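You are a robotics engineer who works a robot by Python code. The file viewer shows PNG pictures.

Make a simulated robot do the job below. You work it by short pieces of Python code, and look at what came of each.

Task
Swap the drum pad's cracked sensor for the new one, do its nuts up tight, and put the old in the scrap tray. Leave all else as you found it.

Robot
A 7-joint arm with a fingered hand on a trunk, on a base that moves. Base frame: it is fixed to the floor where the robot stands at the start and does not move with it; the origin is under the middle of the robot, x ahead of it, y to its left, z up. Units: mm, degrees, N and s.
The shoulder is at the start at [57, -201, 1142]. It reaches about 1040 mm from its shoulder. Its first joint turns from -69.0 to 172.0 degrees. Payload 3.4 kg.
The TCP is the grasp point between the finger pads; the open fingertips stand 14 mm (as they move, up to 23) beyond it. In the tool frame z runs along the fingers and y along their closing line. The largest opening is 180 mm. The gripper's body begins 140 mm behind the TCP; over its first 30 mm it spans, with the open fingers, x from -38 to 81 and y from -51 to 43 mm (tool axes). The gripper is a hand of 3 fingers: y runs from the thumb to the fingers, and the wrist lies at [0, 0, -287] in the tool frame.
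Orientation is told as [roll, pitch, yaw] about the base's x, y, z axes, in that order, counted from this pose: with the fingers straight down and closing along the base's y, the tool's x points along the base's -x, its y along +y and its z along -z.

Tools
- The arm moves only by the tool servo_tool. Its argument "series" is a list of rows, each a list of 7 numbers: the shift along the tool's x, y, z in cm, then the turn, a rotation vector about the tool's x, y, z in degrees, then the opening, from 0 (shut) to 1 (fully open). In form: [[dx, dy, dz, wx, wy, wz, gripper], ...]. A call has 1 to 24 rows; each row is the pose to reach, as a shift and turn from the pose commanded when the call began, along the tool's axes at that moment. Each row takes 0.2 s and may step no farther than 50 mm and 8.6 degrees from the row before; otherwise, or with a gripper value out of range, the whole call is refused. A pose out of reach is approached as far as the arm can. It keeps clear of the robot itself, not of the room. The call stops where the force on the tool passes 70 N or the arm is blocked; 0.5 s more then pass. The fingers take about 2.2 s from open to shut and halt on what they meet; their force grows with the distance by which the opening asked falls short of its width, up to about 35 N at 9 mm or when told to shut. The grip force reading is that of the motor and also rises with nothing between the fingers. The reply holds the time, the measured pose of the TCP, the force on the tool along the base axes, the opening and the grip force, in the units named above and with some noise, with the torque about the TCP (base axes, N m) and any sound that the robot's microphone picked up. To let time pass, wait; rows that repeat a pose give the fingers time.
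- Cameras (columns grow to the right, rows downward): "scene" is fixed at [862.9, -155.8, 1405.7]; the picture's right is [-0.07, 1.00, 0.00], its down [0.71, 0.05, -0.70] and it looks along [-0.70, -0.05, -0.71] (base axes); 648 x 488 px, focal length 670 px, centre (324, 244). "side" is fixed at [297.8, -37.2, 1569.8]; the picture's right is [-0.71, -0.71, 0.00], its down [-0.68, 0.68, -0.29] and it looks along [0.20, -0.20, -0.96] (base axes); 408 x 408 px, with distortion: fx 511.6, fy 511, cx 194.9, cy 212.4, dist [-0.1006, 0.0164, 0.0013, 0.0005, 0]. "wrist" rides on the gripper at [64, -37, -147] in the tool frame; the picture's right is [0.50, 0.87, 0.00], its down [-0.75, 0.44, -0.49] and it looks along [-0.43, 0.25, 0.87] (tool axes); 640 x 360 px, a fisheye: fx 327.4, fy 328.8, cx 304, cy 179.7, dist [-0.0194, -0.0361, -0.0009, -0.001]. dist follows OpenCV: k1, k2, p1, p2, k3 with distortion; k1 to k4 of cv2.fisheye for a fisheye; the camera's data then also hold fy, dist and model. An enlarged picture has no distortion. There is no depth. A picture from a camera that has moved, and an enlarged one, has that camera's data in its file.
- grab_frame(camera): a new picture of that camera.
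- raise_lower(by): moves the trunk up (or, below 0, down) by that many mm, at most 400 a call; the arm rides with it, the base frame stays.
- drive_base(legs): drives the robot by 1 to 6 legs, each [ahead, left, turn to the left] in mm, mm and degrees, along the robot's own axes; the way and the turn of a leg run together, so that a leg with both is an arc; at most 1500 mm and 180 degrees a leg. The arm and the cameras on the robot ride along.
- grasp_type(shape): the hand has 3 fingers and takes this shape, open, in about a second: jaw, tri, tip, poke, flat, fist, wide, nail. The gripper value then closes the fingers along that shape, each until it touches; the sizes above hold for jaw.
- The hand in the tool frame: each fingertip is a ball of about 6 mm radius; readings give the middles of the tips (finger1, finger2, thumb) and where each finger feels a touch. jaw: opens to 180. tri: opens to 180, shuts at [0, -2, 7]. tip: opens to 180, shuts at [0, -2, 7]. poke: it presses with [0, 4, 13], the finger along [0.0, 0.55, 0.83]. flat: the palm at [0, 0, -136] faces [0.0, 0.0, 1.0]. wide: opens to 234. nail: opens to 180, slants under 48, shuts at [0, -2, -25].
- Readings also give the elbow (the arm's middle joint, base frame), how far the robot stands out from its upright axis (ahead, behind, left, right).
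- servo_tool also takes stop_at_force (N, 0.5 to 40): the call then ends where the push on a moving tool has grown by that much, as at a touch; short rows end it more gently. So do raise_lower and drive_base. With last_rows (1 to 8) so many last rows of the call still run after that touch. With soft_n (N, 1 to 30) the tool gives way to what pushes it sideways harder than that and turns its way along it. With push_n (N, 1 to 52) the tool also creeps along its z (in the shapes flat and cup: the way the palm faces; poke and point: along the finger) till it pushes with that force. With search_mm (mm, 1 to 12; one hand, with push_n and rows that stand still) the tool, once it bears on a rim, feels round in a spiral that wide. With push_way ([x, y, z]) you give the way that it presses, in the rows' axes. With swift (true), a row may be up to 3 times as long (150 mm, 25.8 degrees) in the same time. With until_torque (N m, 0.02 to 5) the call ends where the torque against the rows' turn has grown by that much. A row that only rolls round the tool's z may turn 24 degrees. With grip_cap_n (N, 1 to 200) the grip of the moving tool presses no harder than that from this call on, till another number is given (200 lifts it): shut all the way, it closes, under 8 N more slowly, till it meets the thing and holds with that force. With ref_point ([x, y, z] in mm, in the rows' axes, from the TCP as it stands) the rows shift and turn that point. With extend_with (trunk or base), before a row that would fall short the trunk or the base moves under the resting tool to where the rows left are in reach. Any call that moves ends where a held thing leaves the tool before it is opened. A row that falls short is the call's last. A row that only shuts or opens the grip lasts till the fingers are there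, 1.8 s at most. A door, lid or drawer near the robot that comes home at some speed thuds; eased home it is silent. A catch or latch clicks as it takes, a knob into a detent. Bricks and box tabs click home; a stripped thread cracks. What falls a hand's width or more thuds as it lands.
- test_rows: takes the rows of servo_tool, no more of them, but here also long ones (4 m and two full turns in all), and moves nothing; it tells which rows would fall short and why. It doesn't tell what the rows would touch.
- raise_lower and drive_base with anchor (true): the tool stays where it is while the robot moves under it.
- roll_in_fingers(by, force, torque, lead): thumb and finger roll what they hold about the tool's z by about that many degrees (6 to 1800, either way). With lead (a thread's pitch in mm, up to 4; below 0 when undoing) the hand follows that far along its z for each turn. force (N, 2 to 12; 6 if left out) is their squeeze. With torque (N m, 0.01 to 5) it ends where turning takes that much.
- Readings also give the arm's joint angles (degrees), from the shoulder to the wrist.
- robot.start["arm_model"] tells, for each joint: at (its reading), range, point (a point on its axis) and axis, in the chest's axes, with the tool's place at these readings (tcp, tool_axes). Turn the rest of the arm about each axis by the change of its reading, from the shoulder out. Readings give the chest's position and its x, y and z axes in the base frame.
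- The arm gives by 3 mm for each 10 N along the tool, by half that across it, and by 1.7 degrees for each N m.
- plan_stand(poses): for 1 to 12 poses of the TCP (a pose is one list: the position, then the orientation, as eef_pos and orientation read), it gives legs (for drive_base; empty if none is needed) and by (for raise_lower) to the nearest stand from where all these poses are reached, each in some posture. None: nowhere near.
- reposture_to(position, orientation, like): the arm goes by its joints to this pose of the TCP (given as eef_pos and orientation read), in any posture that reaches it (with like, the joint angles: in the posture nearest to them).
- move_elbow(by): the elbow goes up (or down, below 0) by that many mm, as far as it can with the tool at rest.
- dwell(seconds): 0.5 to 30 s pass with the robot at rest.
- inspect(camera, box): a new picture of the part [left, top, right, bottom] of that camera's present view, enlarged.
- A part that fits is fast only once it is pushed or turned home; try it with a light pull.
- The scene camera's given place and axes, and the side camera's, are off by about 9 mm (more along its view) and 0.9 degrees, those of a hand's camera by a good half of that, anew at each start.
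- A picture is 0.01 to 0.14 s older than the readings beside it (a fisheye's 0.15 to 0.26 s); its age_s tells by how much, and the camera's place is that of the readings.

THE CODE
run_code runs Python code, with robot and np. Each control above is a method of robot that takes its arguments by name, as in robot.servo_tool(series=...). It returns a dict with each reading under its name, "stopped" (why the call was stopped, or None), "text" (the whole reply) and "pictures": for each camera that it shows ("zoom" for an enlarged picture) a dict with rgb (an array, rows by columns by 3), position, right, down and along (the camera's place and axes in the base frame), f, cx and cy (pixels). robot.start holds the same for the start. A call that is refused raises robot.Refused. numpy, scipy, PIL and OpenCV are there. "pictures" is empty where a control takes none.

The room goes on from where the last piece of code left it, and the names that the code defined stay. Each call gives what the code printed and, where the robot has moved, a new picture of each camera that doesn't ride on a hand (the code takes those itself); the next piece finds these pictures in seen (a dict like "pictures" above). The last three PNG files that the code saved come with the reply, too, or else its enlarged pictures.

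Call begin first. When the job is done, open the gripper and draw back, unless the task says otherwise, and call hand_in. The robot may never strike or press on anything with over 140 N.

Request:
begin()

```text
The code runs in /workdir/runs/start0.
time: 0.0
eef_pos: [416.5, -271.0, 1026.1]
orientation: [0.1, 0.0, 0.0]
ft_force: [0.1, -0.3, -0.2]
ft_torque: [0.0, -0.03, 0.01]
gripper_width: 180.0
finger_force: 0.1
shape: jaw
fingertips: [[83.1, 48.2, 6.7], [-83.1, 48.0, 6.6], [-0.7, -95.7, 7.5]]
joint angles: [97.4, 65.0, -62.3, 114.3, -77.8, 115.4, 141.9]
elbow: [244.3, -537.8, 1158.1]
trunk travel left (down, up): [-250.0, 292.0]
robot x, y, heading: [-3.0, -0.5, -0.1]
stands out: [526.0, 255.0, 235.0, 625.0]
chest position: [41.0, -6.8, 1143.6]
chest axes: [[0.992, 0.0006, -0.1266], [0.0, 1.0, 0.0051], [0.1266, -0.0051, 0.9919]]
at 0 s; pictures: scene, side
```

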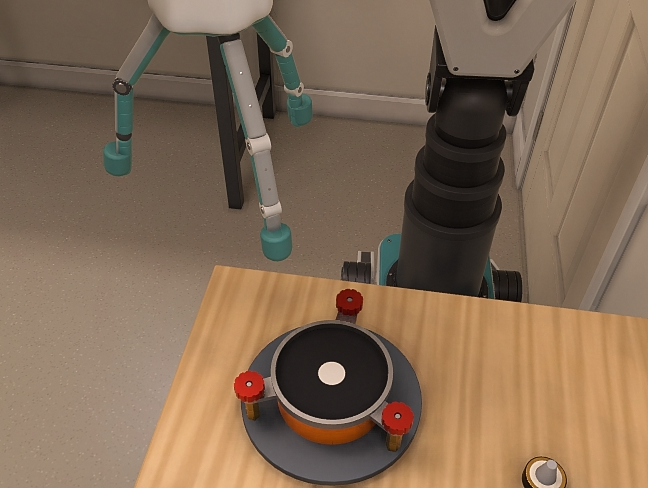

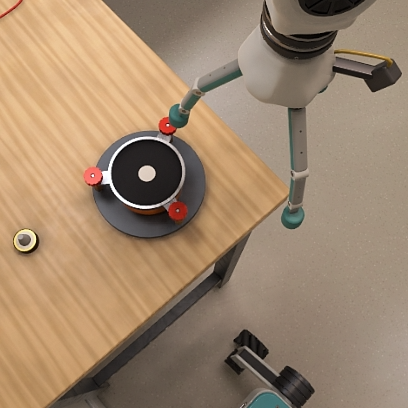

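```python
import pprint
s=robot.start
for k,v in s.items():
    if k=='pictures':
        for c,p in v.items():
            print(c,{a:(b if a!='rgb' else b.shape) for a,b in p.items()})
    else: print(k, v)
from PIL import Image
r=robot.grab_frame(camera='wrist')
p=r['pictures']['wrist']; print({a:(b if a!='rgb' else b.shape) for a,b in p.items()})
Image.fromarray(p['rgb']).save('w.png')
r=robot.inspect(camera='scene',box=[220,270,440,488])
p=r['pictures']['zoom']; print({a:(b if a!='rgb' else b.shape) for a,b in p.items()})
Image.fromarray(p['rgb']).save('z1.png')
r=robot.inspect(camera='side',box=[0,100,220,280])
p=r['pictures']['zoom']; print({a:(b if a!='rgb' else b.shape) for a,b in p.items()})
Image.fromarray(p['rgb']).save('z2.png')
```

```text
stopped None
text time: 0.0
eef_pos: [416.5, -271.0, 1026.1]
orientation: [0.1, 0.0, 0.0]
ft_force: [0.1, -0.3, -0.2]
ft_torque: [0.0, -0.03, 0.01]
gripper_width: 180.0
finger_force: 0.1
shape: jaw
fingertips: [[83.1, 48.2, 6.7], [-83.1, 48.0, 6.6], [-0.7, -95.7, 7.5]]
joint angles: [97.4, 65.0, -62.3, 114.3, -77.8, 115.4, 141.9]
elbow: [244.3, -537.8, 1158.1]
trunk travel left (down, up): [-250.0, 292.0]
robot x, y, heading: [-3.0, -0.5, -0.1]
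stands out: [526.0, 255.0, 235.0, 625.0]
chest position: [41.0, -6.8, 1143.6]
chest axes: [[0.992, 0.0006, -0.1266], [0.0, 1.0, 0.0051], [0.1266, -0.0051, 0.9919]]
time 0.0
eef_pos [416.5, -271.0, 1026.1]
orientation [0.1, 0.0, 0.0]
ft_force [0.1, -0.3, -0.2]
ft_torque [0.0, -0.03, 0.01]
gripper_width 180.0
finger_force 0.1
shape jaw
fingertips [[83.1, 48.2, 6.7], [-83.1, 48.0, 6.6], [-0.7, -95.7, 7.5]]
joint angles [97.4, 65.0, -62.3, 114.3, -77.8, 115.4, 141.9]
elbow [244.3, -537.8, 1158.1]
trunk travel left (down, up) [-250.0, 292.0]
robot x, y, heading [-3.0, -0.5, -0.1]
stands out [526.0, 255.0, 235.0, 625.0]
chest position [41.0, -6.8, 1143.6]
chest axes [[0.992, 0.0006, -0.1266], [0.0, 1.0, 0.0051], [0.1266, -0.0051, 0.9919]]
scene {'position': array([ 862.9, -155.8, 1405.7]), 'right': array([-0.0661,  0.9978,  0.    ]), 'down': array([ 0.7099,  0.047 , -0.7027]), 'along': array([-0.7012, -0.0464, -0.7115]), 'f': 670.4, 'cx': 324.0, 'cy': 244.0, 'age_s': 0.064, 'rgb': (488, 648, 3)}
wrist {'position': array([ 352.9, -309.5, 1171.1]), 'right': array([-0.5006,  0.8657, -0.    ]), 'down': array([0.7537, 0.4359, 0.4918]), 'along': array([ 0.4257,  0.2462, -0.8708]), 'f': 327.4, 'cx': 304.0, 'cy': 179.7, 'fy': 328.8, 'dist': array([-0.0194, -0.0361, -0.0009, -0.001 ]), 'model': 'fisheye', 'age_s': 0.166, 'rgb': (360, 640, 3)}
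side {'position': array([ 297.8,  -37.2, 1569.8]), 'right': array([-0.7086, -0.7057,  0.    ]), 'down': array([-0.676 ,  0.6788, -0.287 ]), 'along': array([ 0.2025, -0.2033, -0.9579]), 'f': 511.6, 'cx': 194.9, 'cy': 212.4, 'fy': 511.0, 'dist': array([-0.1006,  0.0164,  0.0013,  0.0005,  0.    ]), 'model': 'radial', 'age_s': 0.081, 'rgb': (408, 408, 3)}
arm_model {'at': [97.45, 65.02, -62.29, 114.26, -77.81, 115.42, 141.95], 'range': [[-66.0, 170.0], [-23.0, 147.0], [-147.0, 147.0], [2.0, 144.0], [-164.0, 164.0], [-115.0, 115.0], [-172.0, 172.0]], 'point': [[16.4, -120.2, 0.9], [16.3, -195.1, 1.3], [64.6, -299.7, 8.3], [200.7, -531.8, 42.8], [279.2, -472.1, 107.8], [347.6, -258.4, 219.1], [354.7, -258.9, 164.6]], 'axis': [[-0.0006, -1.0, 0.0051], [0.1326, -0.0051, -0.9912], [0.4179, -0.9065, 0.0606], [-0.5353, -0.1918, 0.8226], [0.4975, 0.7155, 0.4905], [-0.7803, 0.6161, -0.1073], [0.1288, -0.0097, -0.9916]], 'slides': [False, False, False, False, False, False, False], 'tcp': [384.6, -261.2, -65.7], 'tool_axes': [[-0.9917, -0.0003, -0.1288], [0.001, 1.0, -0.0096], [0.1288, -0.0097, -0.9916]]}
{'position': array([ 352.9, -309.5, 1171.1]), 'right': array([-0.5006,  0.8657, -0.    ]), 'down': array([0.7537, 0.4359, 0.4918]), 'along': array([ 0.4257,  0.2462, -0.8708]), 'f': 327.4, 'cx': 304.0, 'cy': 179.7, 'fy': 328.8, 'dist': array([-0.0194, -0.0361, -0.0009, -0.001 ]), 'model': 'fisheye', 'age_s': 0.166, 'rgb': (360, 640, 3)}
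{'position': array([ 862.9, -155.8, 1405.7]), 'right': array([-0.0661,  0.9978,  0.    ]), 'down': array([ 0.7099,  0.047 , -0.7027]), 'along': array([-0.7012, -0.0464, -0.7115]), 'f': 1500.7, 'cx': 310.6, 'cy': -58.2, 'age_s': 0.064, 'rgb': (488, 648, 3)}
{'position': array([ 297.8,  -37.2, 1569.8]), 'right': array([-0.7086, -0.7057,  0.    ]), 'down': array([-0.676 ,  0.6788, -0.287 ]), 'along': array([ 0.2025, -0.2033, -0.9579]), 'f': 930.9, 'cx': 362.0, 'cy': 246.1, 'age_s': 0.081, 'rgb': (408, 408, 3)}
at 0 s; pictures: w.png, z1.png, z2.png
```

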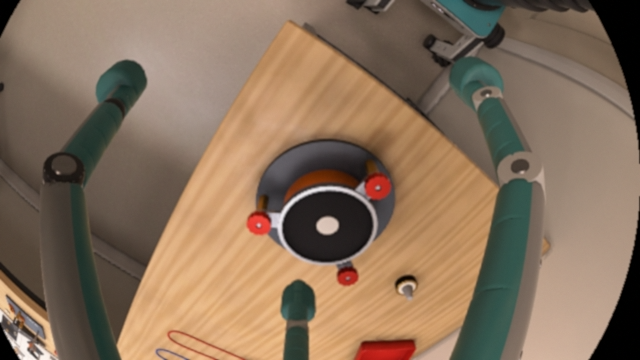

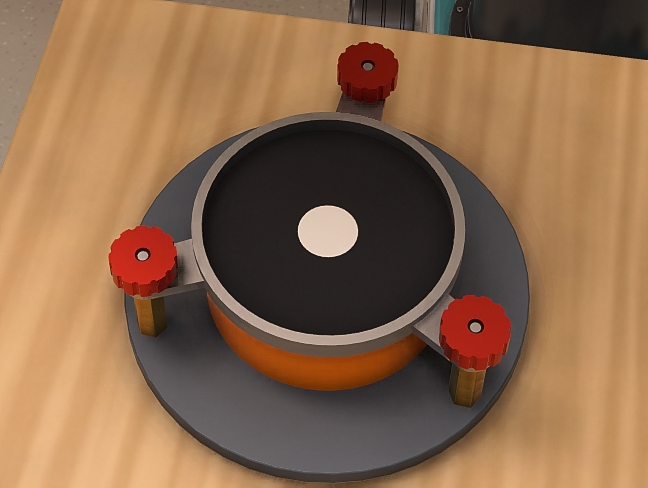

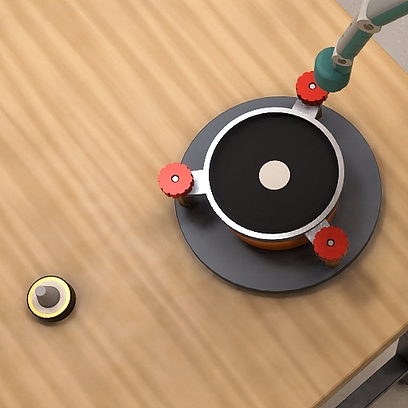

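```python
import cv2, numpy as np
from scipy.spatial.transform import Rotation as Rot
np.set_printoptions(precision=1,suppress=True)
def ray(p,u,v):
    f=p['f']; fy=p.get('fy',f)
    K=np.array([[f,0,p['cx']],[0,fy,p['cy']],[0,0,1.]])
    pt=np.array([[[u,v]]],float)
    m=p.get('model')
    if m=='fisheye': x,y=cv2.fisheye.undistortPoints(pt,K,np.array(p['dist'],float))[0,0]
    elif m=='radial': x,y=cv2.undistortPoints(pt,K,np.array(p['dist'],float))[0,0]
    else: x,y=(u-p['cx'])/f,(v-p['cy'])/fy
    d=x*np.array(p['right'])+y*np.array(p['down'])+np.array(p['along'])
    return np.array(p['position'],float),d/np.linalg.norm(d)
def proj(p,X):
    X=np.atleast_2d(np.array(X,float))-p['position']
    c=np.stack([X@p['right'],X@p['down'],X@p['along']],1)
    f=p['f']; fy=p.get('fy',f)
    K=np.array([[f,0,p['cx']],[0,fy,p['cy']],[0,0,1.]])
    m=p.get('model')
    if m=='fisheye': return cv2.fisheye.projectPoints(c[None],np.zeros(3),np.zeros(3),K,np.array(p['dist'],float))[0][0]
    if m=='radial': return cv2.projectPoints(c,np.zeros(3),np.zeros(3),K,np.array(p['dist'],float))[0][:,0]
    return np.stack([f*c[:,0]/c[:,2]+p['cx'],fy*c[:,1]/c[:,2]+p['cy']],1)
def tri(rays):
    A=np.zeros((3,3));b=np.zeros(3)
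    for o,d in rays:
        M=np.eye(3)-np.outer(d,d);A+=M;b+=M@o
    X=np.linalg.solve(A,b)
    return X,[round(float(np.linalg.norm(np.cross(X-o,d))),1) for o,d in rays]
def onz(p,u,v,z):
    o,d=ray(p,u,v); return o+d*(z-o[2])/d[2]
def zoom(cam,box,name=None):
    p=robot.inspect(camera=cam,box=[int(b) for b in box])['pictures']['zoom']
    if name: Image.fromarray(p['rgb']).save(name)
    return p
def grab(cam='wrist',name=None,sc=1):
    p=robot.grab_frame(camera=cam)['pictures'][cam]
    if name:
        im=Image.fromarray(p['rgb']); im.resize((int(im.width*sc),int(im.height*sc)),Image.LANCZOS).save(name)
    return p
zs=zoom('scene',[220,270,440,488]); zd=zoom('side',[0,100,220,280])
P0=robot.start['pictures']
for n,a,b,c in [('near',(367.5,66),(330.5,243),(378,186)),('right',(142.5,255.5),(312,86),(259,224)),('left',(475,327),(175,179),(347,277)),('ctr',(328,231),(274,175.5),(327,225))]:
    print(n,tri([ray(zs,*a),ray(zd,*b)]),tri([ray(zs,*a),ray(zd,*b),ray(P0['wrist'],*c)]))
print(tri([ray(P0['scene'],551,465),ray(zd,41,290),ray(P0['wrist'],409,295)]))
a=zoom('scene',[500,430,590,488],'z1.png')
b=zoom('scene',[360,385,440,465],'z2.png')
c=zoom('wrist',[230,120,450,360],'z3.png')
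```

```text
near (array([ 453.8, -159.9,  917.9]), [1.1, 1.1]) (array([ 452.6, -163.7,  909.5]), [6.5, 3.2, 6.9])
right (array([ 553.5, -239.7,  918.7]), [0.3, 0.3]) (array([ 551.5, -243.9,  909.8]), [4.1, 5.6, 5.9])
left (array([ 573. , -114.5,  914.4]), [0.0, 0.0]) (array([ 572.9, -117.5,  905.6]), [5.6, 4.1, 6.7])
ctr (array([ 526.7, -171.3,  901.9]), [0.1, 0.1]) (array([ 525.8, -175.1,  893.7]), [5.4, 4.1, 6.5])
(array([591.7,  13.1, 872.6]), [6.1, 3.9, 6.7])
at 0 s; pictures: z1.png, z2.png, z3.png
```

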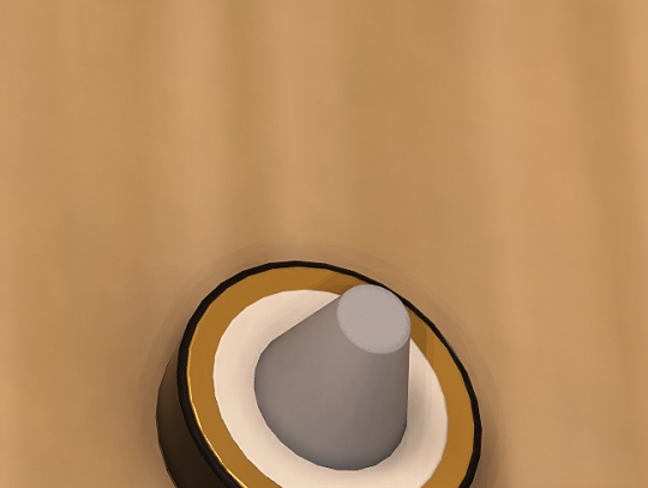

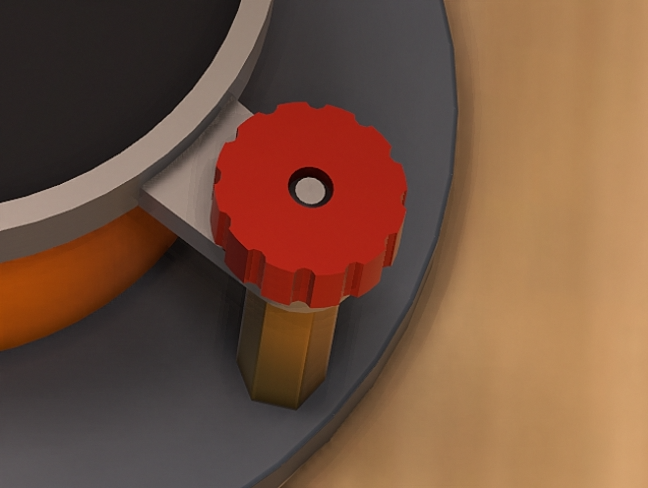

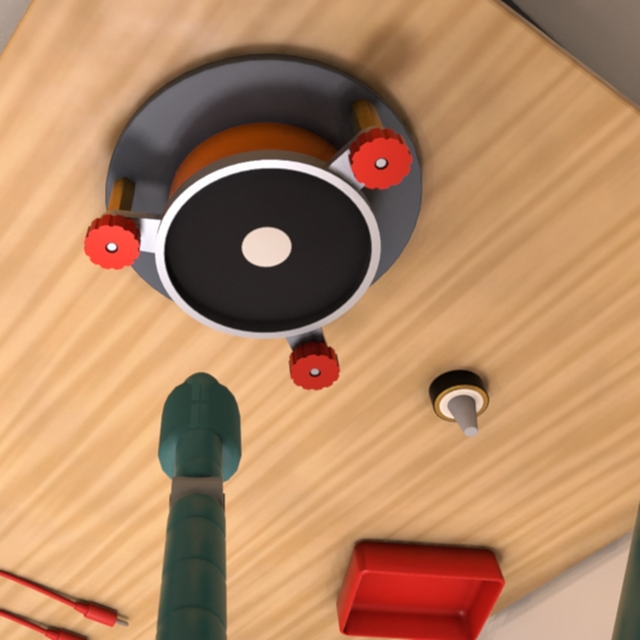

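```python
R0=np.diag([-1.,1,-1])
def Rof(o): return Rot.from_euler('xyz',o,degrees=True).as_matrix()@R0
def ori(R): return Rot.from_matrix(R@R0).as_euler('xyz',degrees=True)
S={'r':robot.start,'g':1.0}
def upd(r):
    if 'eef_pos' in r: S['r']=r
    return r
def pose():
    r=S['r']; return np.array(r['eef_pos'],float),Rof(r['orientation'])
def brief(r,tag=''):
    print(tag,'t',r.get('time'),'pos',r.get('eef_pos'),'ori',r.get('orientation'),'F',r.get('ft_force'),'T',r.get('ft_torque'),'w',r.get('gripper_width'),'ff',r.get('finger_force'),'stop',r.get('stopped'))
def mkrows(pos,o=None,g=None,step=40,astep=8,n=None):
    p,R=pose()
    Rt=R if o is None else Rof(o)
    g=S['g'] if g is None else g
    d=R.T@(np.array(pos,float)-p); w=Rot.from_matrix(R.T@Rt).as_rotvec(degrees=True)
    if n is None: n=int(max(1,np.ceil(np.linalg.norm(d)/step),np.ceil(np.linalg.norm(w)/astep)))
    return [[*(d*k/n/10),*(w*k/n),g] for k in range(1,n+1)]
def servo(rows,**kw):
    r=upd(robot.servo_tool(series=[[float(x) for x in q] for q in rows],**kw)); S['g']=rows[-1][6]; return r
def moveto(pos,o=None,g=None,step=40,astep=8,quiet=False,**kw):
    while True:
        rows=mkrows(pos,o,g,step,astep)
        r=servo(rows[:24],**kw)
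        if len(rows)<=24 or r['stopped']: break
    if not quiet: brief(r)
    return r
r=moveto([560,-120,1090],[0,0,0]); print(r['text'])
w1=grab('wrist','w1.png',1.6)
r=moveto([660,-60,1120],[0,0,0])
w2=grab('wrist','w2.png',1.6)
```

```text
t 2.6 pos [559.5, -119.8, 1091.0] ori [0.2, 0.1, 0.0] F [0.1, -0.3, 0.4] T [-0.04, 0.02, -0.01] w 180.0 ff 0.1 stop None
time: 2.6
eef_pos: [559.5, -119.8, 1091.0]
orientation: [0.2, 0.1, 0.0]
ft_force: [0.1, -0.3, 0.4]
ft_torque: [-0.04, 0.02, -0.01]
gripper_width: 180.0
finger_force: 0.1
shape: jaw
fingertips: [[83.1, 48.2, 6.7], [-83.1, 48.0, 6.6], [-0.7, -95.7, 7.5]]
joint angles: [122.4, 35.3, -93.4, 82.6, -70.8, 103.9, 139.0]
elbow: [357.5, -398.9, 1286.1]
joints allow a turn about the tool's z of: [30.0, -310.0]
trunk travel left (down, up): [-250.0, 292.0]
robot x, y, heading: [-3.0, -0.4, -0.1]
stands out: [663.0, 255.0, 235.0, 477.0]
chest position: [39.9, -3.4, 1146.4]
chest axes: [[0.9923, 0.0005, -0.1241], [0.0, 1.0, 0.0039], [0.1241, -0.0039, 0.9923]]
 t 4.0 pos [657.9, -58.7, 1119.6] ori [-0.3, -0.2, 0.1] F [-0.4, -0.7, 0.4] T [0.02, 0.02, 0.01] w 180.0 ff 0.1 stop None
at 4 s; pictures: scene, side, w1.png, w2.png
```

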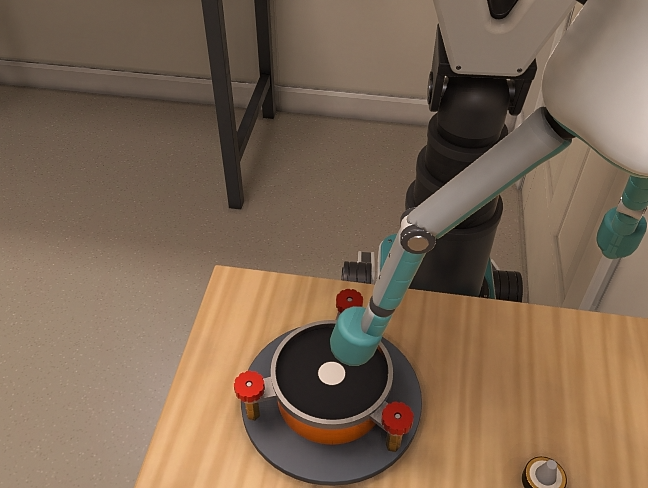

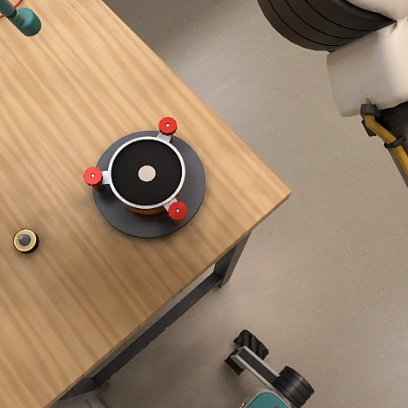

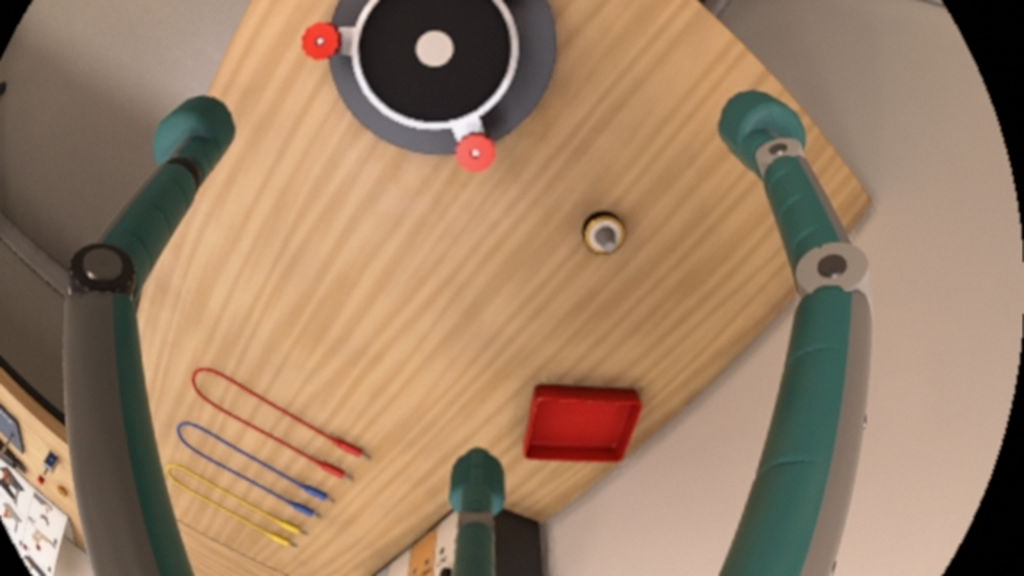

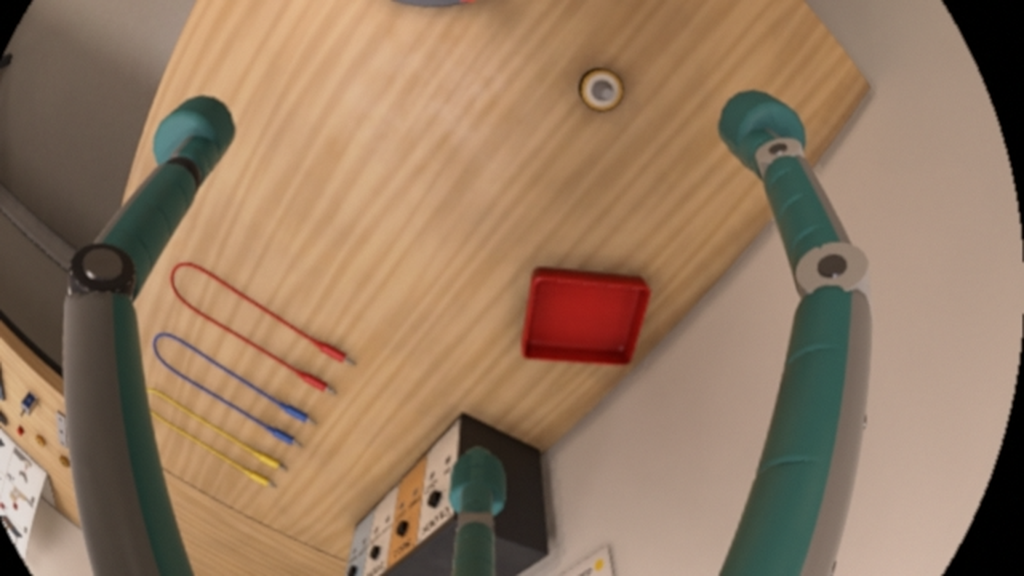

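```python
zt=zoom('wrist',[300,140,430,250],'z1.png')
zn=zoom('wrist',[345,25,405,85],'z2.png')
print(tri([ray(w1,537/1.6,385/1.6),ray(w2,535/1.6,268/1.6)]),tri([ray(w1,640/1.6,397/1.6),ray(w2,650/1.6,285/1.6)]),tri([ray(w1,623/1.6,461/1.6),ray(w2,631/1.6,363/1.6)]),tri([ray(w1,525/1.6,456/1.6),ray(w2,523/1.6,356/1.6)]))
r=moveto([530,-170,1000],[0,0,0]); print(r['text'])
V=[grab('wrist','w1.png',1.6)]
```

```text
(array([759.7,  51.9, 842.7]), [2.0, 2.0]) (array([716.7, 151.5, 851.2]), [0.3, 0.3]) (array([790.2, 183.5, 866.6]), [1.6, 1.6]) (array([841.9,  89.7, 855.3]), [1.9, 1.9])
 t 6.5 pos [532.0, -170.8, 998.8] ori [0.1, 0.1, -0.1] F [-0.5, -1.1, -0.5] T [0.02, -0.03, -0.01] w 180.0 ff 0.0 stop None
time: 6.5
eef_pos: [532.0, -170.8, 998.8]
orientation: [0.1, 0.1, -0.1]
ft_force: [-0.5, -1.1, -0.5]
ft_torque: [0.02, -0.03, -0.01]
gripper_width: 180.0
finger_force: 0.0
shape: jaw
fingertips: [[83.1, 48.2, 6.7], [-83.1, 48.0, 6.6], [-0.7, -95.7, 7.5]]
joint angles: [119.3, 46.5, -97.4, 96.5, -74.3, 96.7, 139.9]
elbow: [329.5, -460.1, 1237.8]
joints allow a turn about the tool's z of: [30.0, -310.0]
trunk travel left (down, up): [-250.0, 292.0]
robot x, y, heading: [-3.0, -0.5, -0.1]
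stands out: [633.0, 255.0, 235.0, 540.0]
chest position: [43.0, -6.0, 1137.7]
chest axes: [[0.9909, 0.0005, -0.1343], [0.0, 1.0, 0.0043], [0.1343, -0.0042, 0.9909]]
at 7 s; pictures: scene, side, z1.png, z2.png, w1.png
```

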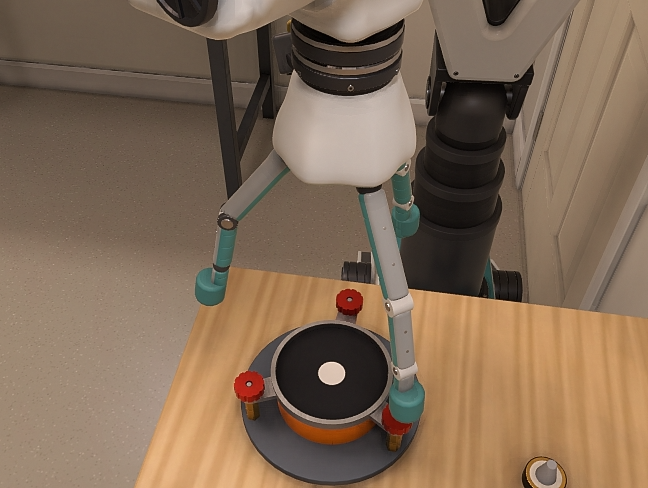

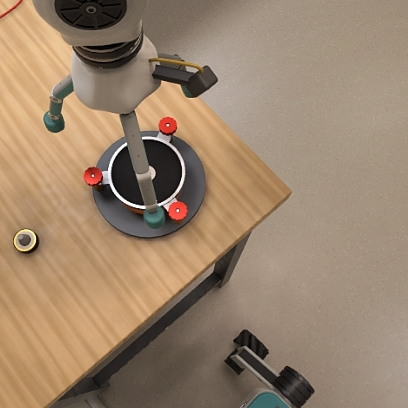

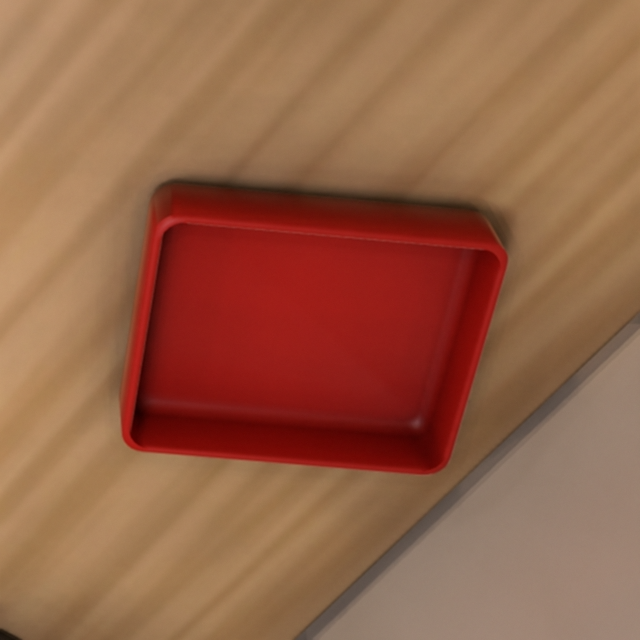

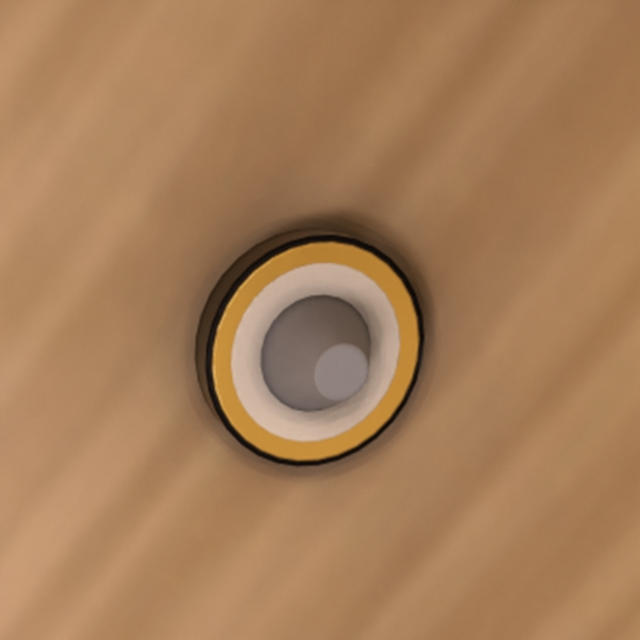

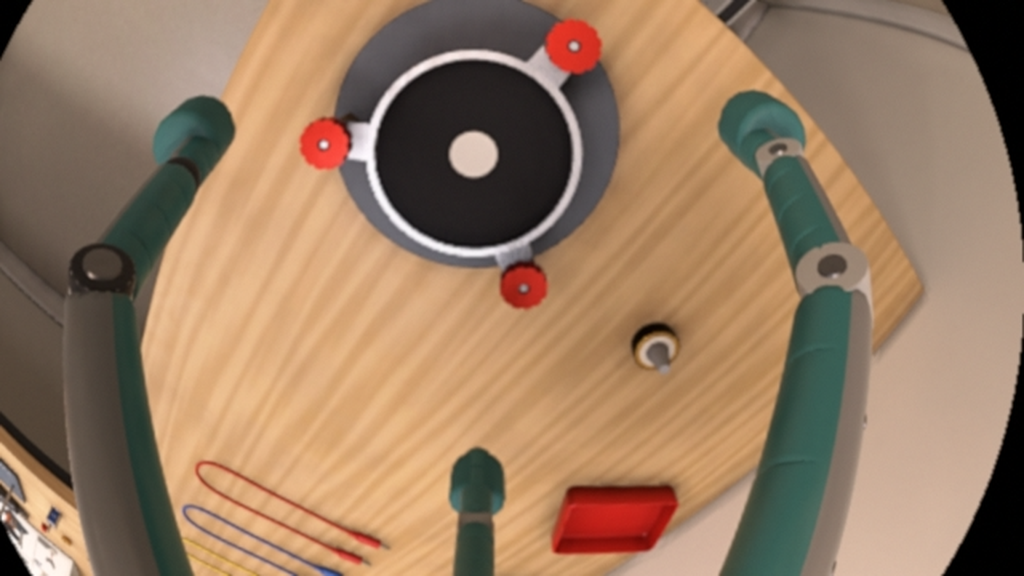

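```python
from scipy import ndimage as ndi
feat={'A':np.array([452.6,-163.7,909.5]),'B':np.array([551.5,-243.9,909.8]),'C':np.array([572.9,-117.5,905.6]),'O':np.array([525.8,-175.1,893.7])}
def zoomat(cam,X,half=30,base=None,name=None):
    p=base or grab(cam)
    u,v=proj(p,X)[0]; H,W=p['rgb'].shape[:2]
    if not(0<u<W and 0<v<H): return None
    l=int(np.clip(u-half,0,W-2*half)); t=int(np.clip(v-half,0,H-2*half))
    return zoom(cam,[l,t,l+2*half,t+2*half],name)
def redmask(im):
    im=im.astype(float); return (im[...,0]>1.7*im[...,1])&(im[...,0]>60)&(im[...,1]<1.45*im[...,2]+12)
def det_stud(z):
    im=z['rgb']; m=redmask(im); m=ndi.binary_opening(m,iterations=2)
    lab,n=ndi.label(m)
    if n==0: return None
    k=1+np.argmax(ndi.sum(m,lab,range(1,n+1))); m=lab==k
    hole=ndi.binary_fill_holes(m)&~m
    if hole.sum()<20: return None
    g=im[...,1].astype(float); th=(np.percentile(g[hole],90)+np.percentile(g[hole],5))/2
    b=hole&(g>th); b=ndi.binary_opening(b,iterations=2)
    if b.sum()<20: return None
    v,u=ndi.center_of_mass(b); return u+.5,v+.5
def det_dot(z):
    im=z['rgb'].astype(float); m=(im[...,2]>110)&(im[...,0]<1.5*im[...,2])
    lab,n=ndi.label(m); H,W=m.shape; best=None
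    for k in range(1,n+1):
        b=lab==k
        if b.sum()<500 or b[0].any() or b[-1].any() or b[:,0].any() or b[:,-1].any(): continue
        v,u=ndi.center_of_mass(b); d=np.hypot(u-W/2,v-H/2)
        if best is None or d<best[0]: best=(d,u+.5,v+.5)
    return None if best is None else best[1:]
OBS=[]; TH=[]
def collect():
    r=upd(robot.dwell(seconds=0.5))
    base=grab('wrist')
    row=[]
    for k,X in feat.items():
        z=zoomat('wrist',X,32,base)
        if z is None: row.append(np.zeros((160,160,3),np.uint8)); continue
        d=det_dot(z) if k=='O' else det_stud(z)
        im=z['rgb'].copy()
        if d is not None:
            OBS.append((k,{a:b for a,b in z.items() if a!='rgb'},d,pose()))
            cv2.circle(im,(int(d[0]),int(d[1])),8,(0,255,0),-1)
        row.append(cv2.resize(im,(160,160),interpolation=cv2.INTER_AREA))
    TH.append(np.vstack(row))
collect()
for pos,o in [([480,-200,975],[0,0,0]),([570,-230,990],[0,0,0]),([530,-190,975],[0,0,60]),([530,-175,975],[0,0,120]),([500,-140,985],[0,0,180]),([560,-200,985],[0,0,180]),([490,-130,980],[0,0,90])]:
    moveto(pos,o); collect()
Image.fromarray(np.hstack(TH)).save('t.png')
print(S['r']['text'])
for k in feat: print(k,tri([ray(z,*d) for kk,z,d,_ in OBS if kk==k]))
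```

```text
t 8.0 pos [478.8, -200.1, 975.4] ori [0.1, 0.0, -0.1] F [-0.2, 0.6, 0.5] T [-0.01, -0.02, 0.02] w 180.0 ff 0.0 stop None
 t 9.7 pos [571.6, -228.7, 989.3] ori [-0.3, 0.5, 0.1] F [0.4, -0.8, 0.1] T [0.03, 0.02, 0.03] w 180.0 ff 0.0 stop None
 t 12.4 pos [531.6, -190.6, 974.5] ori [0.0, -0.2, 60.2] F [-0.4, 0.3, -0.9] T [0.01, 0.0, -0.03] w 180.0 ff 0.2 stop None
 t 15.0 pos [529.8, -176.1, 976.0] ori [0.4, 0.3, 119.8] F [0.4, -0.6, 0.8] T [0.02, 0.01, -0.02] w 180.0 ff 0.1 stop None
 t 18.2 pos [499.6, -138.9, 984.4] ori [0.0, 0.2, 180.0] F [-0.5, 0.1, -0.8] T [0.04, 0.03, -0.03] w 180.0 ff 0.0 stop None
 t 19.9 pos [561.2, -203.5, 982.1] ori [-0.3, -0.2, -180.0] F [-0.5, 0.1, -0.8] T [0.04, 0.03, -0.01] w 180.0 ff 0.1 stop None
 t 23.3 pos [488.3, -127.4, 984.4] ori [-0.1, -0.2, 90.4] F [0.2, -0.2, -0.9] T [-0.01, 0.02, 0.0] w 180.0 ff 0.0 stop None
time: 23.8
eef_pos: [488.3, -127.4, 984.5]
orientation: [-0.1, -0.2, 90.3]
ft_force: [0.0, 0.0, 0.1]
mean force: [0.19, -0.05, -0.13]
ft_torque: [0.0, 0.0, 0.0]
gripper_width: 180.0
finger_force: 0.1
shape: jaw
fingertips: [[83.1, 48.2, 6.7], [-83.1, 48.0, 6.6], [-0.7, -95.7, 7.5]]
joint angles: [114.6, 44.5, -91.1, 104.7, -75.7, 97.2, 60.7]
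elbow: [343.6, -446.4, 1219.9]
trunk travel left (down, up): [-243.0, 299.0]
robot x, y, heading: [-3.0, -0.5, -0.1]
stands out: [595.0, 255.0, 235.0, 523.0]
chest position: [42.3, -4.7, 1136.8]
chest axes: [[0.9907, 0.0006, -0.1357], [0.0, 1.0, 0.0041], [0.1358, -0.004, 0.9907]]
A (array([ 456.1, -163.9,  907. ]), [2.3, 4.0, 3.1, 2.4, 2.5, 4.5, 1.9, 3.5])
B (array([ 553.3, -243.6,  908.3]), [1.4, 3.4, 4.0, 3.4, 3.5, 4.5, 2.6])
C (array([ 573. , -119.4,  908.4]), [1.9, 3.7, 3.7, 2.6, 2.4, 5.0, 2.6, 3.7])
O (array([ 527.7, -175.5,  892.5]), [2.0, 3.9, 3.5, 2.7, 2.7, 4.6, 2.5, 3.5])
at 24 s; pictures: scene, side, t.png
```

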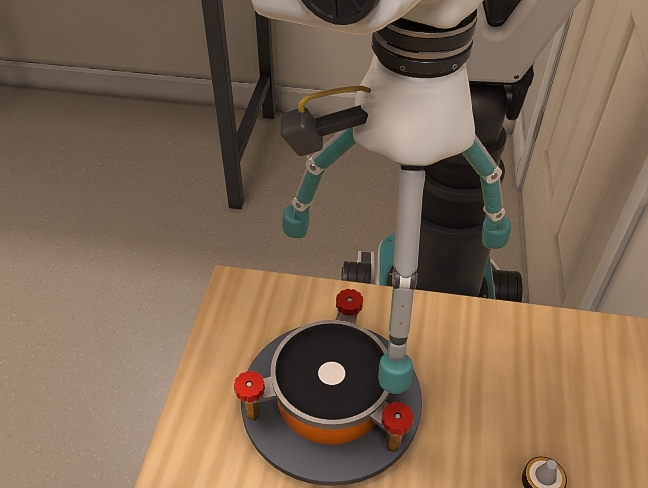

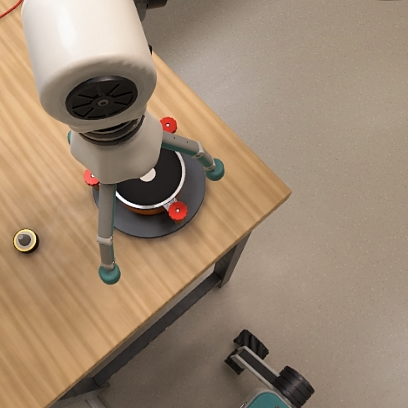

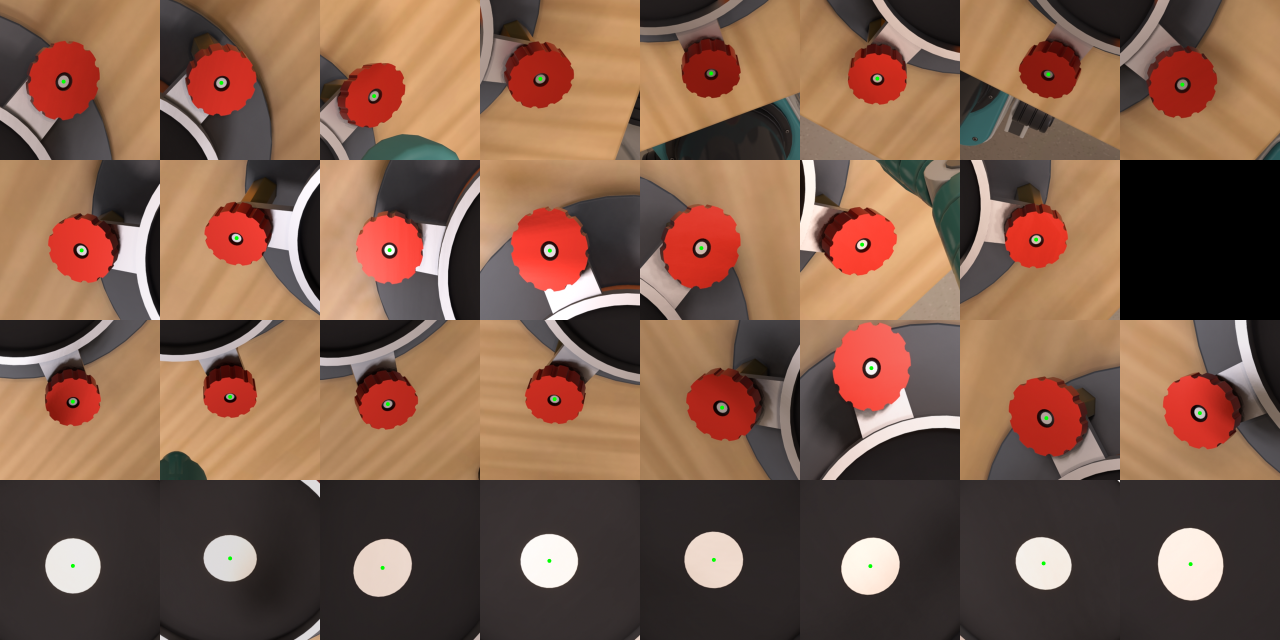

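```python
from scipy.optimize import least_squares
def corr(z,x,PR=None):
    # apply hand-eye correction x (t[3] tool mm, rotvec[3] tool deg)
    p,R=PR or pose()
    D=R@Rot.from_rotvec(x[3:6],degrees=True).as_matrix()@R.T
    q=dict(z); q['position']=np.array(z['position'])+R@x[:3]
    for a in('right','down','along'): q[a]=D@np.array(z[a])
    return q
keys=list(feat)
def res(x):
    out=[]
    for k,z,d,PR in OBS:
        X=x[6+3*keys.index(k):9+3*keys.index(k)]
        o,dd=ray(corr(z,x[:6],PR),*d); out+=list(np.cross(X-o,dd)/0.4)
    return np.array(out+list(x[:3]/4)+list(x[3:6]/0.5))
x0=np.concatenate([np.zeros(6)]+[feat[k] for k in keys])
sol=least_squares(res,x0); np.set_printoptions(precision=2,suppress=True)
print(sol.x[:6]); print(sol.x[6:].reshape(-1,3)); rr=res(sol.x)[:-6].reshape(-1,3)*.4; print(np.linalg.norm(rr,axis=1))
print(np.sqrt(np.diag(np.linalg.inv(sol.jac.T@sol.jac))))
HE=sol.x[:6].copy()
for i,k in enumerate(keys): feat[k]=sol.x[6+3*i:9+3*i].copy()
for k in 'ABC': d=feat[k]-feat['O']; print(k,np.hypot(*d[:2]),np.degrees(np.arctan2(d[1],d[0])))
print(OBS[0][1],OBS[0][3])
```

```text
[ 7.94  3.45 -0.13  0.48 -0.9   0.2 ]
[[ 453.26 -164.45  903.  ]
 [ 553.16 -245.32  903.09]
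 [ 573.33 -118.39  903.38]
 [ 526.67 -176.05  887.6 ]]
[0.64 0.8  0.85 0.79 0.91 0.74 0.55 0.72 0.36 0.55 0.38 0.55 0.66 0.59
 0.55 0.58 0.15 0.19 0.13 0.12 0.37 0.13 0.39 0.28 0.59 0.54 0.71 0.51
 0.73 0.86 0.82]
[0.85 0.9  3.9  0.2  0.2  0.11 0.22 0.21 3.95 0.2  0.2  3.94 0.22 0.25
 3.96 0.15 0.16 3.96]
A 74.31842964453006 171.02063864714717
B 74.16268020224898 -69.07348721774275
C 74.17298626002777 51.01734910351733
{'position': array([ 468. , -208.3, 1145.3]), 'right': array([-0.5 ,  0.87,  0.  ]), 'down': array([0.75, 0.43, 0.49]), 'along': array([ 0.42,  0.25, -0.87]), 'f': 2363.9, 'cx': -199.8, 'cy': 1513.2, 'age_s': 0.168} (array([ 532.1, -170.9,  998.7]), array([[-1.,  0., -0.],
       [ 0.,  1.,  0.],
       [ 0.,  0., -1.]]))
at 24 s; pictures: none, as the robot has not moved
```

```python
moveto([480,-90,1000],[0,0,90])
r=upd(robot.grasp_type(shape='tip')); print(r['text'])
for g in (0.5,0.25,0.15):
    r=servo([[0,0,0,0,0,0,g]]*2); print(g,r['gripper_width'],r['fingertips'],r['finger_force'])
w=grab('wrist','w1.png',1.6)
a=zoomat('scene',pose()[0],70,name='z1.png')
b=zoomat('scene',feat['B']-[0,0,15],40,name='z2.png')
```

```text
t 24.8 pos [480.8, -88.4, 999.9] ori [-0.1, 0.2, 89.9] F [0.1, 0.3, -0.1] T [-0.02, -0.01, -0.01] w 180.0 ff 0.1 stop None
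time: 25.7
eef_pos: [480.7, -88.3, 999.8]
orientation: [0.0, 0.2, 89.8]
ft_force: [-0.6, -0.4, 0.5]
ft_torque: [0.0, 0.03, -0.02]
gripper_width: 180.0
finger_force: 0.0
shape: tip
fingertips: [[83.1, 48.2, 6.7], [-83.1, 48.0, 6.6], [-0.7, -95.7, 7.5]]
joint angles: [115.7, 38.9, -90.1, 103.5, -74.0, 97.9, 65.8]
elbow: [364.1, -418.4, 1236.1]
trunk travel left (down, up): [-243.0, 299.0]
robot x, y, heading: [-3.0, -0.5, -0.1]
stands out: [589.0, 255.0, 235.0, 491.0]
chest position: [44.4, -5.2, 1135.9]
chest axes: [[0.9907, 0.0005, -0.1358], [0.0, 1.0, 0.0039], [0.1358, -0.0038, 0.9907]]
0.5 89.8 [[43.8, 25.9, 7.4], [-44.0, 25.3, 8.1], [-0.1, -51.6, 8.0]] 0.2
0.25 44.9 [[25.3, 14.0, 7.1], [-25.2, 13.3, 6.9], [0.2, -28.6, 6.4]] 0.1
0.15 24.7 [[16.9, 9.7, 7.2], [-17.2, 9.7, 7.1], [0.9, -20.2, 8.3]] 0.1
at 31 s; pictures: scene, side, w1.png, z1.png, z2.png
```

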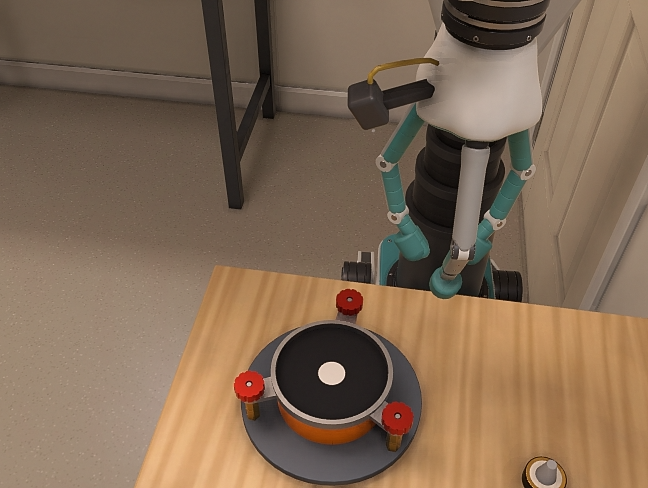

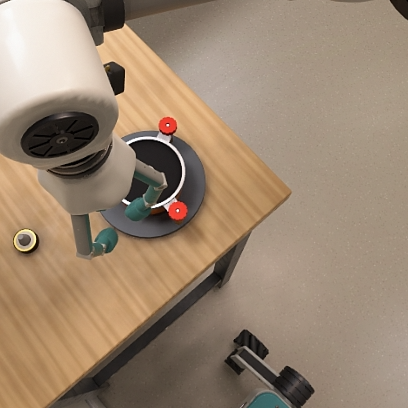

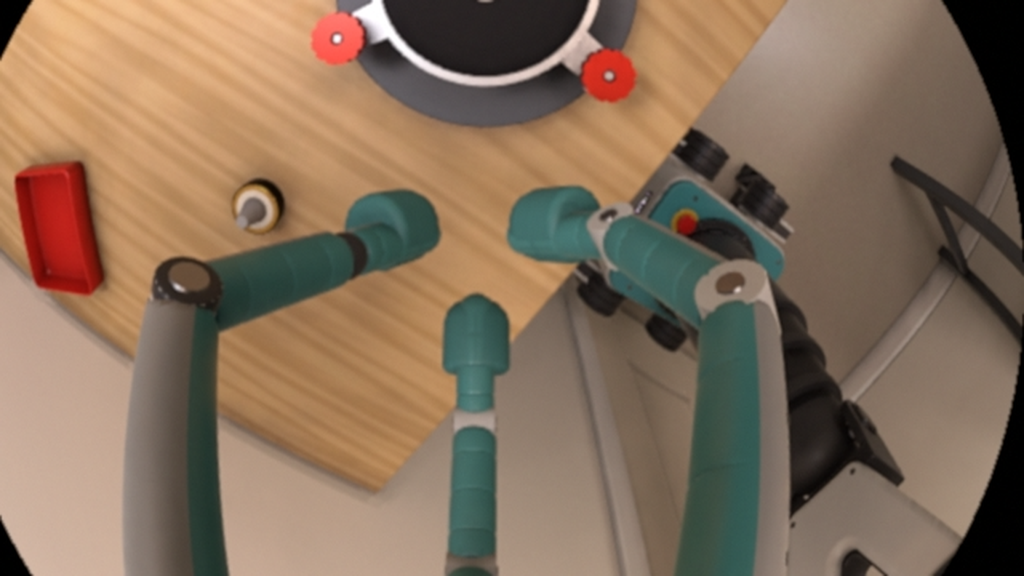

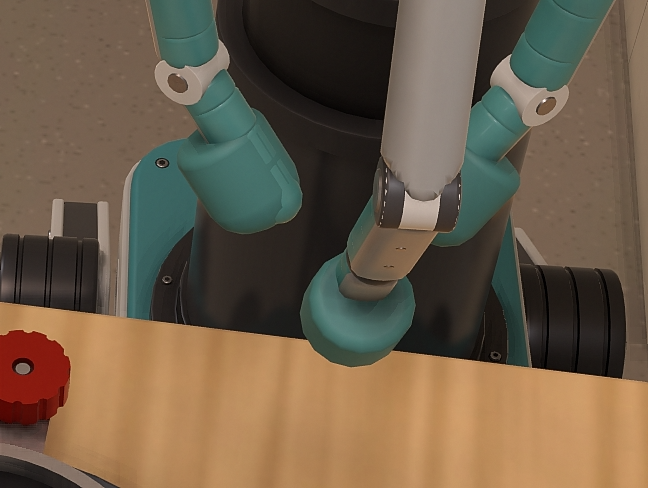

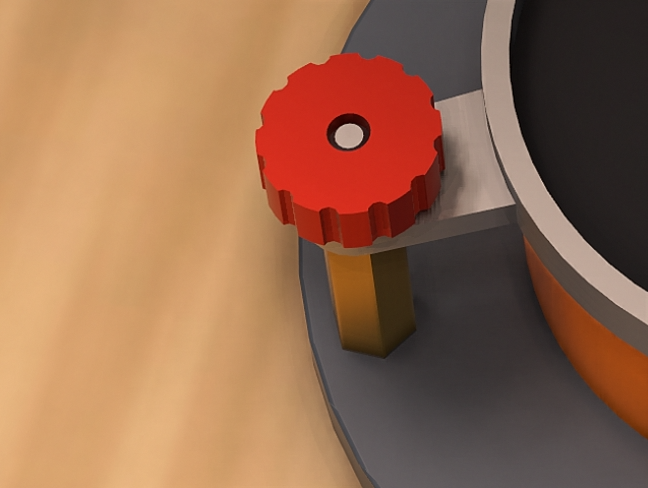

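```python
moveto([510,20,900],[0,0,90],g=0.2)
r=moveto([510,20,820],[0,0,90],step=4,stop_at_force=2.5); print(r['text'])
r=upd(robot.dwell(seconds=0.5)); brief(r)
a=zoomat('scene',pose()[0],70,name='z1.png')
p,_=pose()
moveto(p+[0,0,40],[0,0,90])
```

```text
t 32.5 pos [506.2, 17.3, 901.8] ori [0.1, 0.4, 89.8] F [0.6, 1.1, 1.2] T [0.03, -0.02, 0.02] w 34.3 ff 0.1 stop None
 t 35.7 pos [510.3, 20.1, 855.1] ori [0.2, -0.1, 89.9] F [0.5, -1.0, 1.1] T [-0.05, 0.0, 0.0] w 34.7 ff 0.1 stop stopped in row 14: the force on the tool changed by as much as was asked; the commanded pose now lies on the row's line, as far along as the tool got
time: 35.7
eef_pos: [510.3, 20.1, 855.1]
orientation: [0.2, -0.1, 89.9]
ft_force: [0.5, -1.0, 1.1]
ft_torque: [-0.05, 0.0, 0.0]
gripper_width: 34.7
finger_force: 0.1
shape: tip
fingertips: [[21.1, 12.1, 6.6], [-21.5, 12.0, 6.5], [0.6, -24.7, 8.4]]
touch: [-, -, [-0.3, -26.9, 15.0]]
joint angles: [103.8, 23.2, -96.7, 94.7, -84.7, 85.4, 71.1]
elbow: [424.1, -322.3, 1173.3]
joints allow a turn about the tool's z of: [100.0, -240.0]
trunk travel left (down, up): [-243.0, 299.0]
robot x, y, heading: [-3.1, -0.5, -0.1]
stands out: [621.0, 255.0, 235.0, 396.0]
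chest position: [43.5, -3.3, 1136.9]
chest axes: [[0.9907, 0.0004, -0.1358], [0.0, 1.0, 0.0028], [0.1358, -0.0028, 0.9907]]
stopped in row 14: the force on the tool changed by as much as was asked; the commanded pose now lies on the row's line, as far along as the tool got
 t 36.2 pos [510.5, 20.2, 855.1] ori [0.2, -0.1, 89.9] F [-0.2, 0.1, 0.5] T [0.01, -0.01, -0.02] w 37.3 ff 0.0 stop None
 t 37.2 pos [512.8, 19.6, 894.9] ori [-0.2, -0.2, 90.5] F [0.0, 0.6, 0.3] T [0.02, -0.05, -0.03] w 34.8 ff 0.2 stop None
at 37 s; pictures: scene, side, z1.png
```

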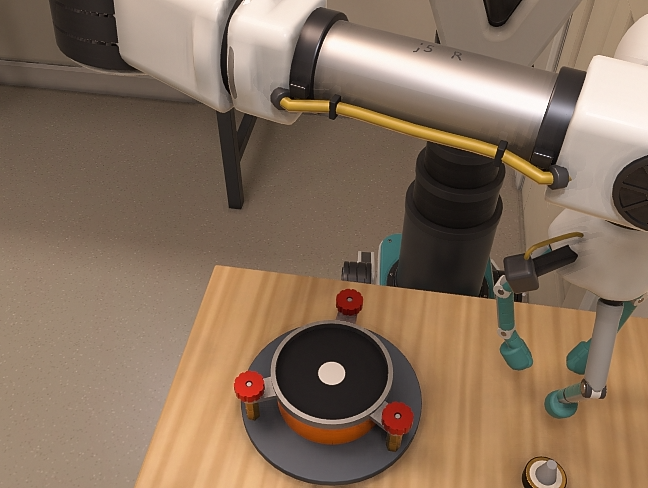

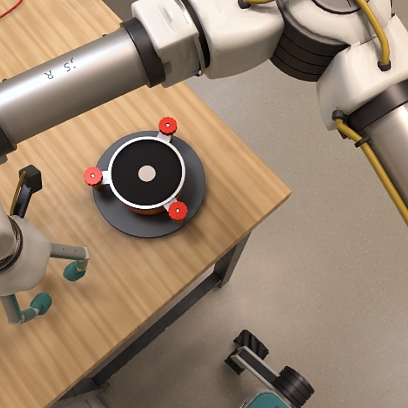

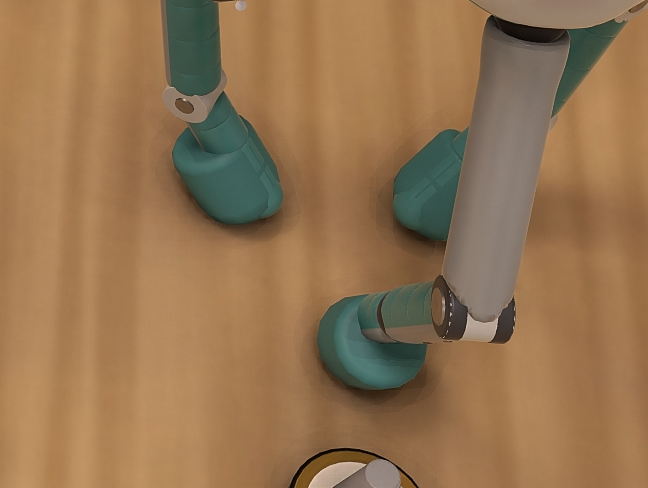

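```python
moveto([500,10,930],[0,0,90],g=0.5)
r=moveto([560,-10,930],[0,0,90],g=0.6)
# camera should look toward -y: along_h = yaw+30deg -> yaw 240
r=moveto([560,-10,950],[0,0,240]); print(r['text'])
r=moveto([555,-20,905],[0,0,240])
upd(robot.dwell(seconds=0.5))
w=grab('wrist','w1.png',1.6)
zC=corr(zoomat('wrist',feat['C']-[0,0,20],40,w,name='z1.png'),HE)
zO=corr(zoomat('wrist',feat['O']-[0,0,10],90,w,name='z2.png'),HE)
```

```text
t 38.0 pos [500.1, 12.4, 929.8] ori [0.1, -0.1, 89.9] F [0.0, 0.2, 0.1] T [-0.02, 0.02, 0.01] w 87.6 ff 0.1 stop None
 t 39.0 pos [558.6, -13.7, 931.0] ori [0.3, 0.1, 89.9] F [0.0, 0.6, 0.3] T [-0.01, 0.01, 0.01] w 109.3 ff 0.1 stop None
 t 43.3 pos [560.8, -8.6, 949.6] ori [0.2, 0.0, -120.1] F [0.0, -0.1, 0.3] T [-0.02, 0.02, -0.03] w 109.3 ff 0.1 stop None
time: 43.3
eef_pos: [560.8, -8.6, 949.6]
orientation: [0.2, 0.0, -120.1]
ft_force: [0.0, -0.1, 0.3]
ft_torque: [-0.02, 0.02, -0.03]
gripper_width: 109.3
finger_force: 0.1
shape: tip
fingertips: [[52.1, 30.3, 8.1], [-52.2, 29.7, 7.5], [0.1, -59.5, 7.9]]
joint angles: [105.5, 24.5, -86.2, 85.8, -83.7, 97.7, -88.1]
elbow: [417.2, -331.9, 1189.6]
joints allow a turn about the tool's z of: [260.0, -80.0]
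trunk travel left (down, up): [-243.0, 299.0]
robot x, y, heading: [-3.0, -0.5, -0.1]
stands out: [667.0, 255.0, 235.0, 408.0]
chest position: [44.4, -2.7, 1137.2]
chest axes: [[0.9909, 0.0004, -0.1345], [0.0, 1.0, 0.003], [0.1345, -0.003, 0.9909]]
 t 44.1 pos [552.1, -20.0, 905.5] ori [0.2, 0.0, -120.2] F [-0.2, 0.5, 0.6] T [-0.01, 0.0, -0.03] w 109.3 ff 0.1 stop None
at 45 s; pictures: scene, side, w1.png, z1.png, z2.png
```

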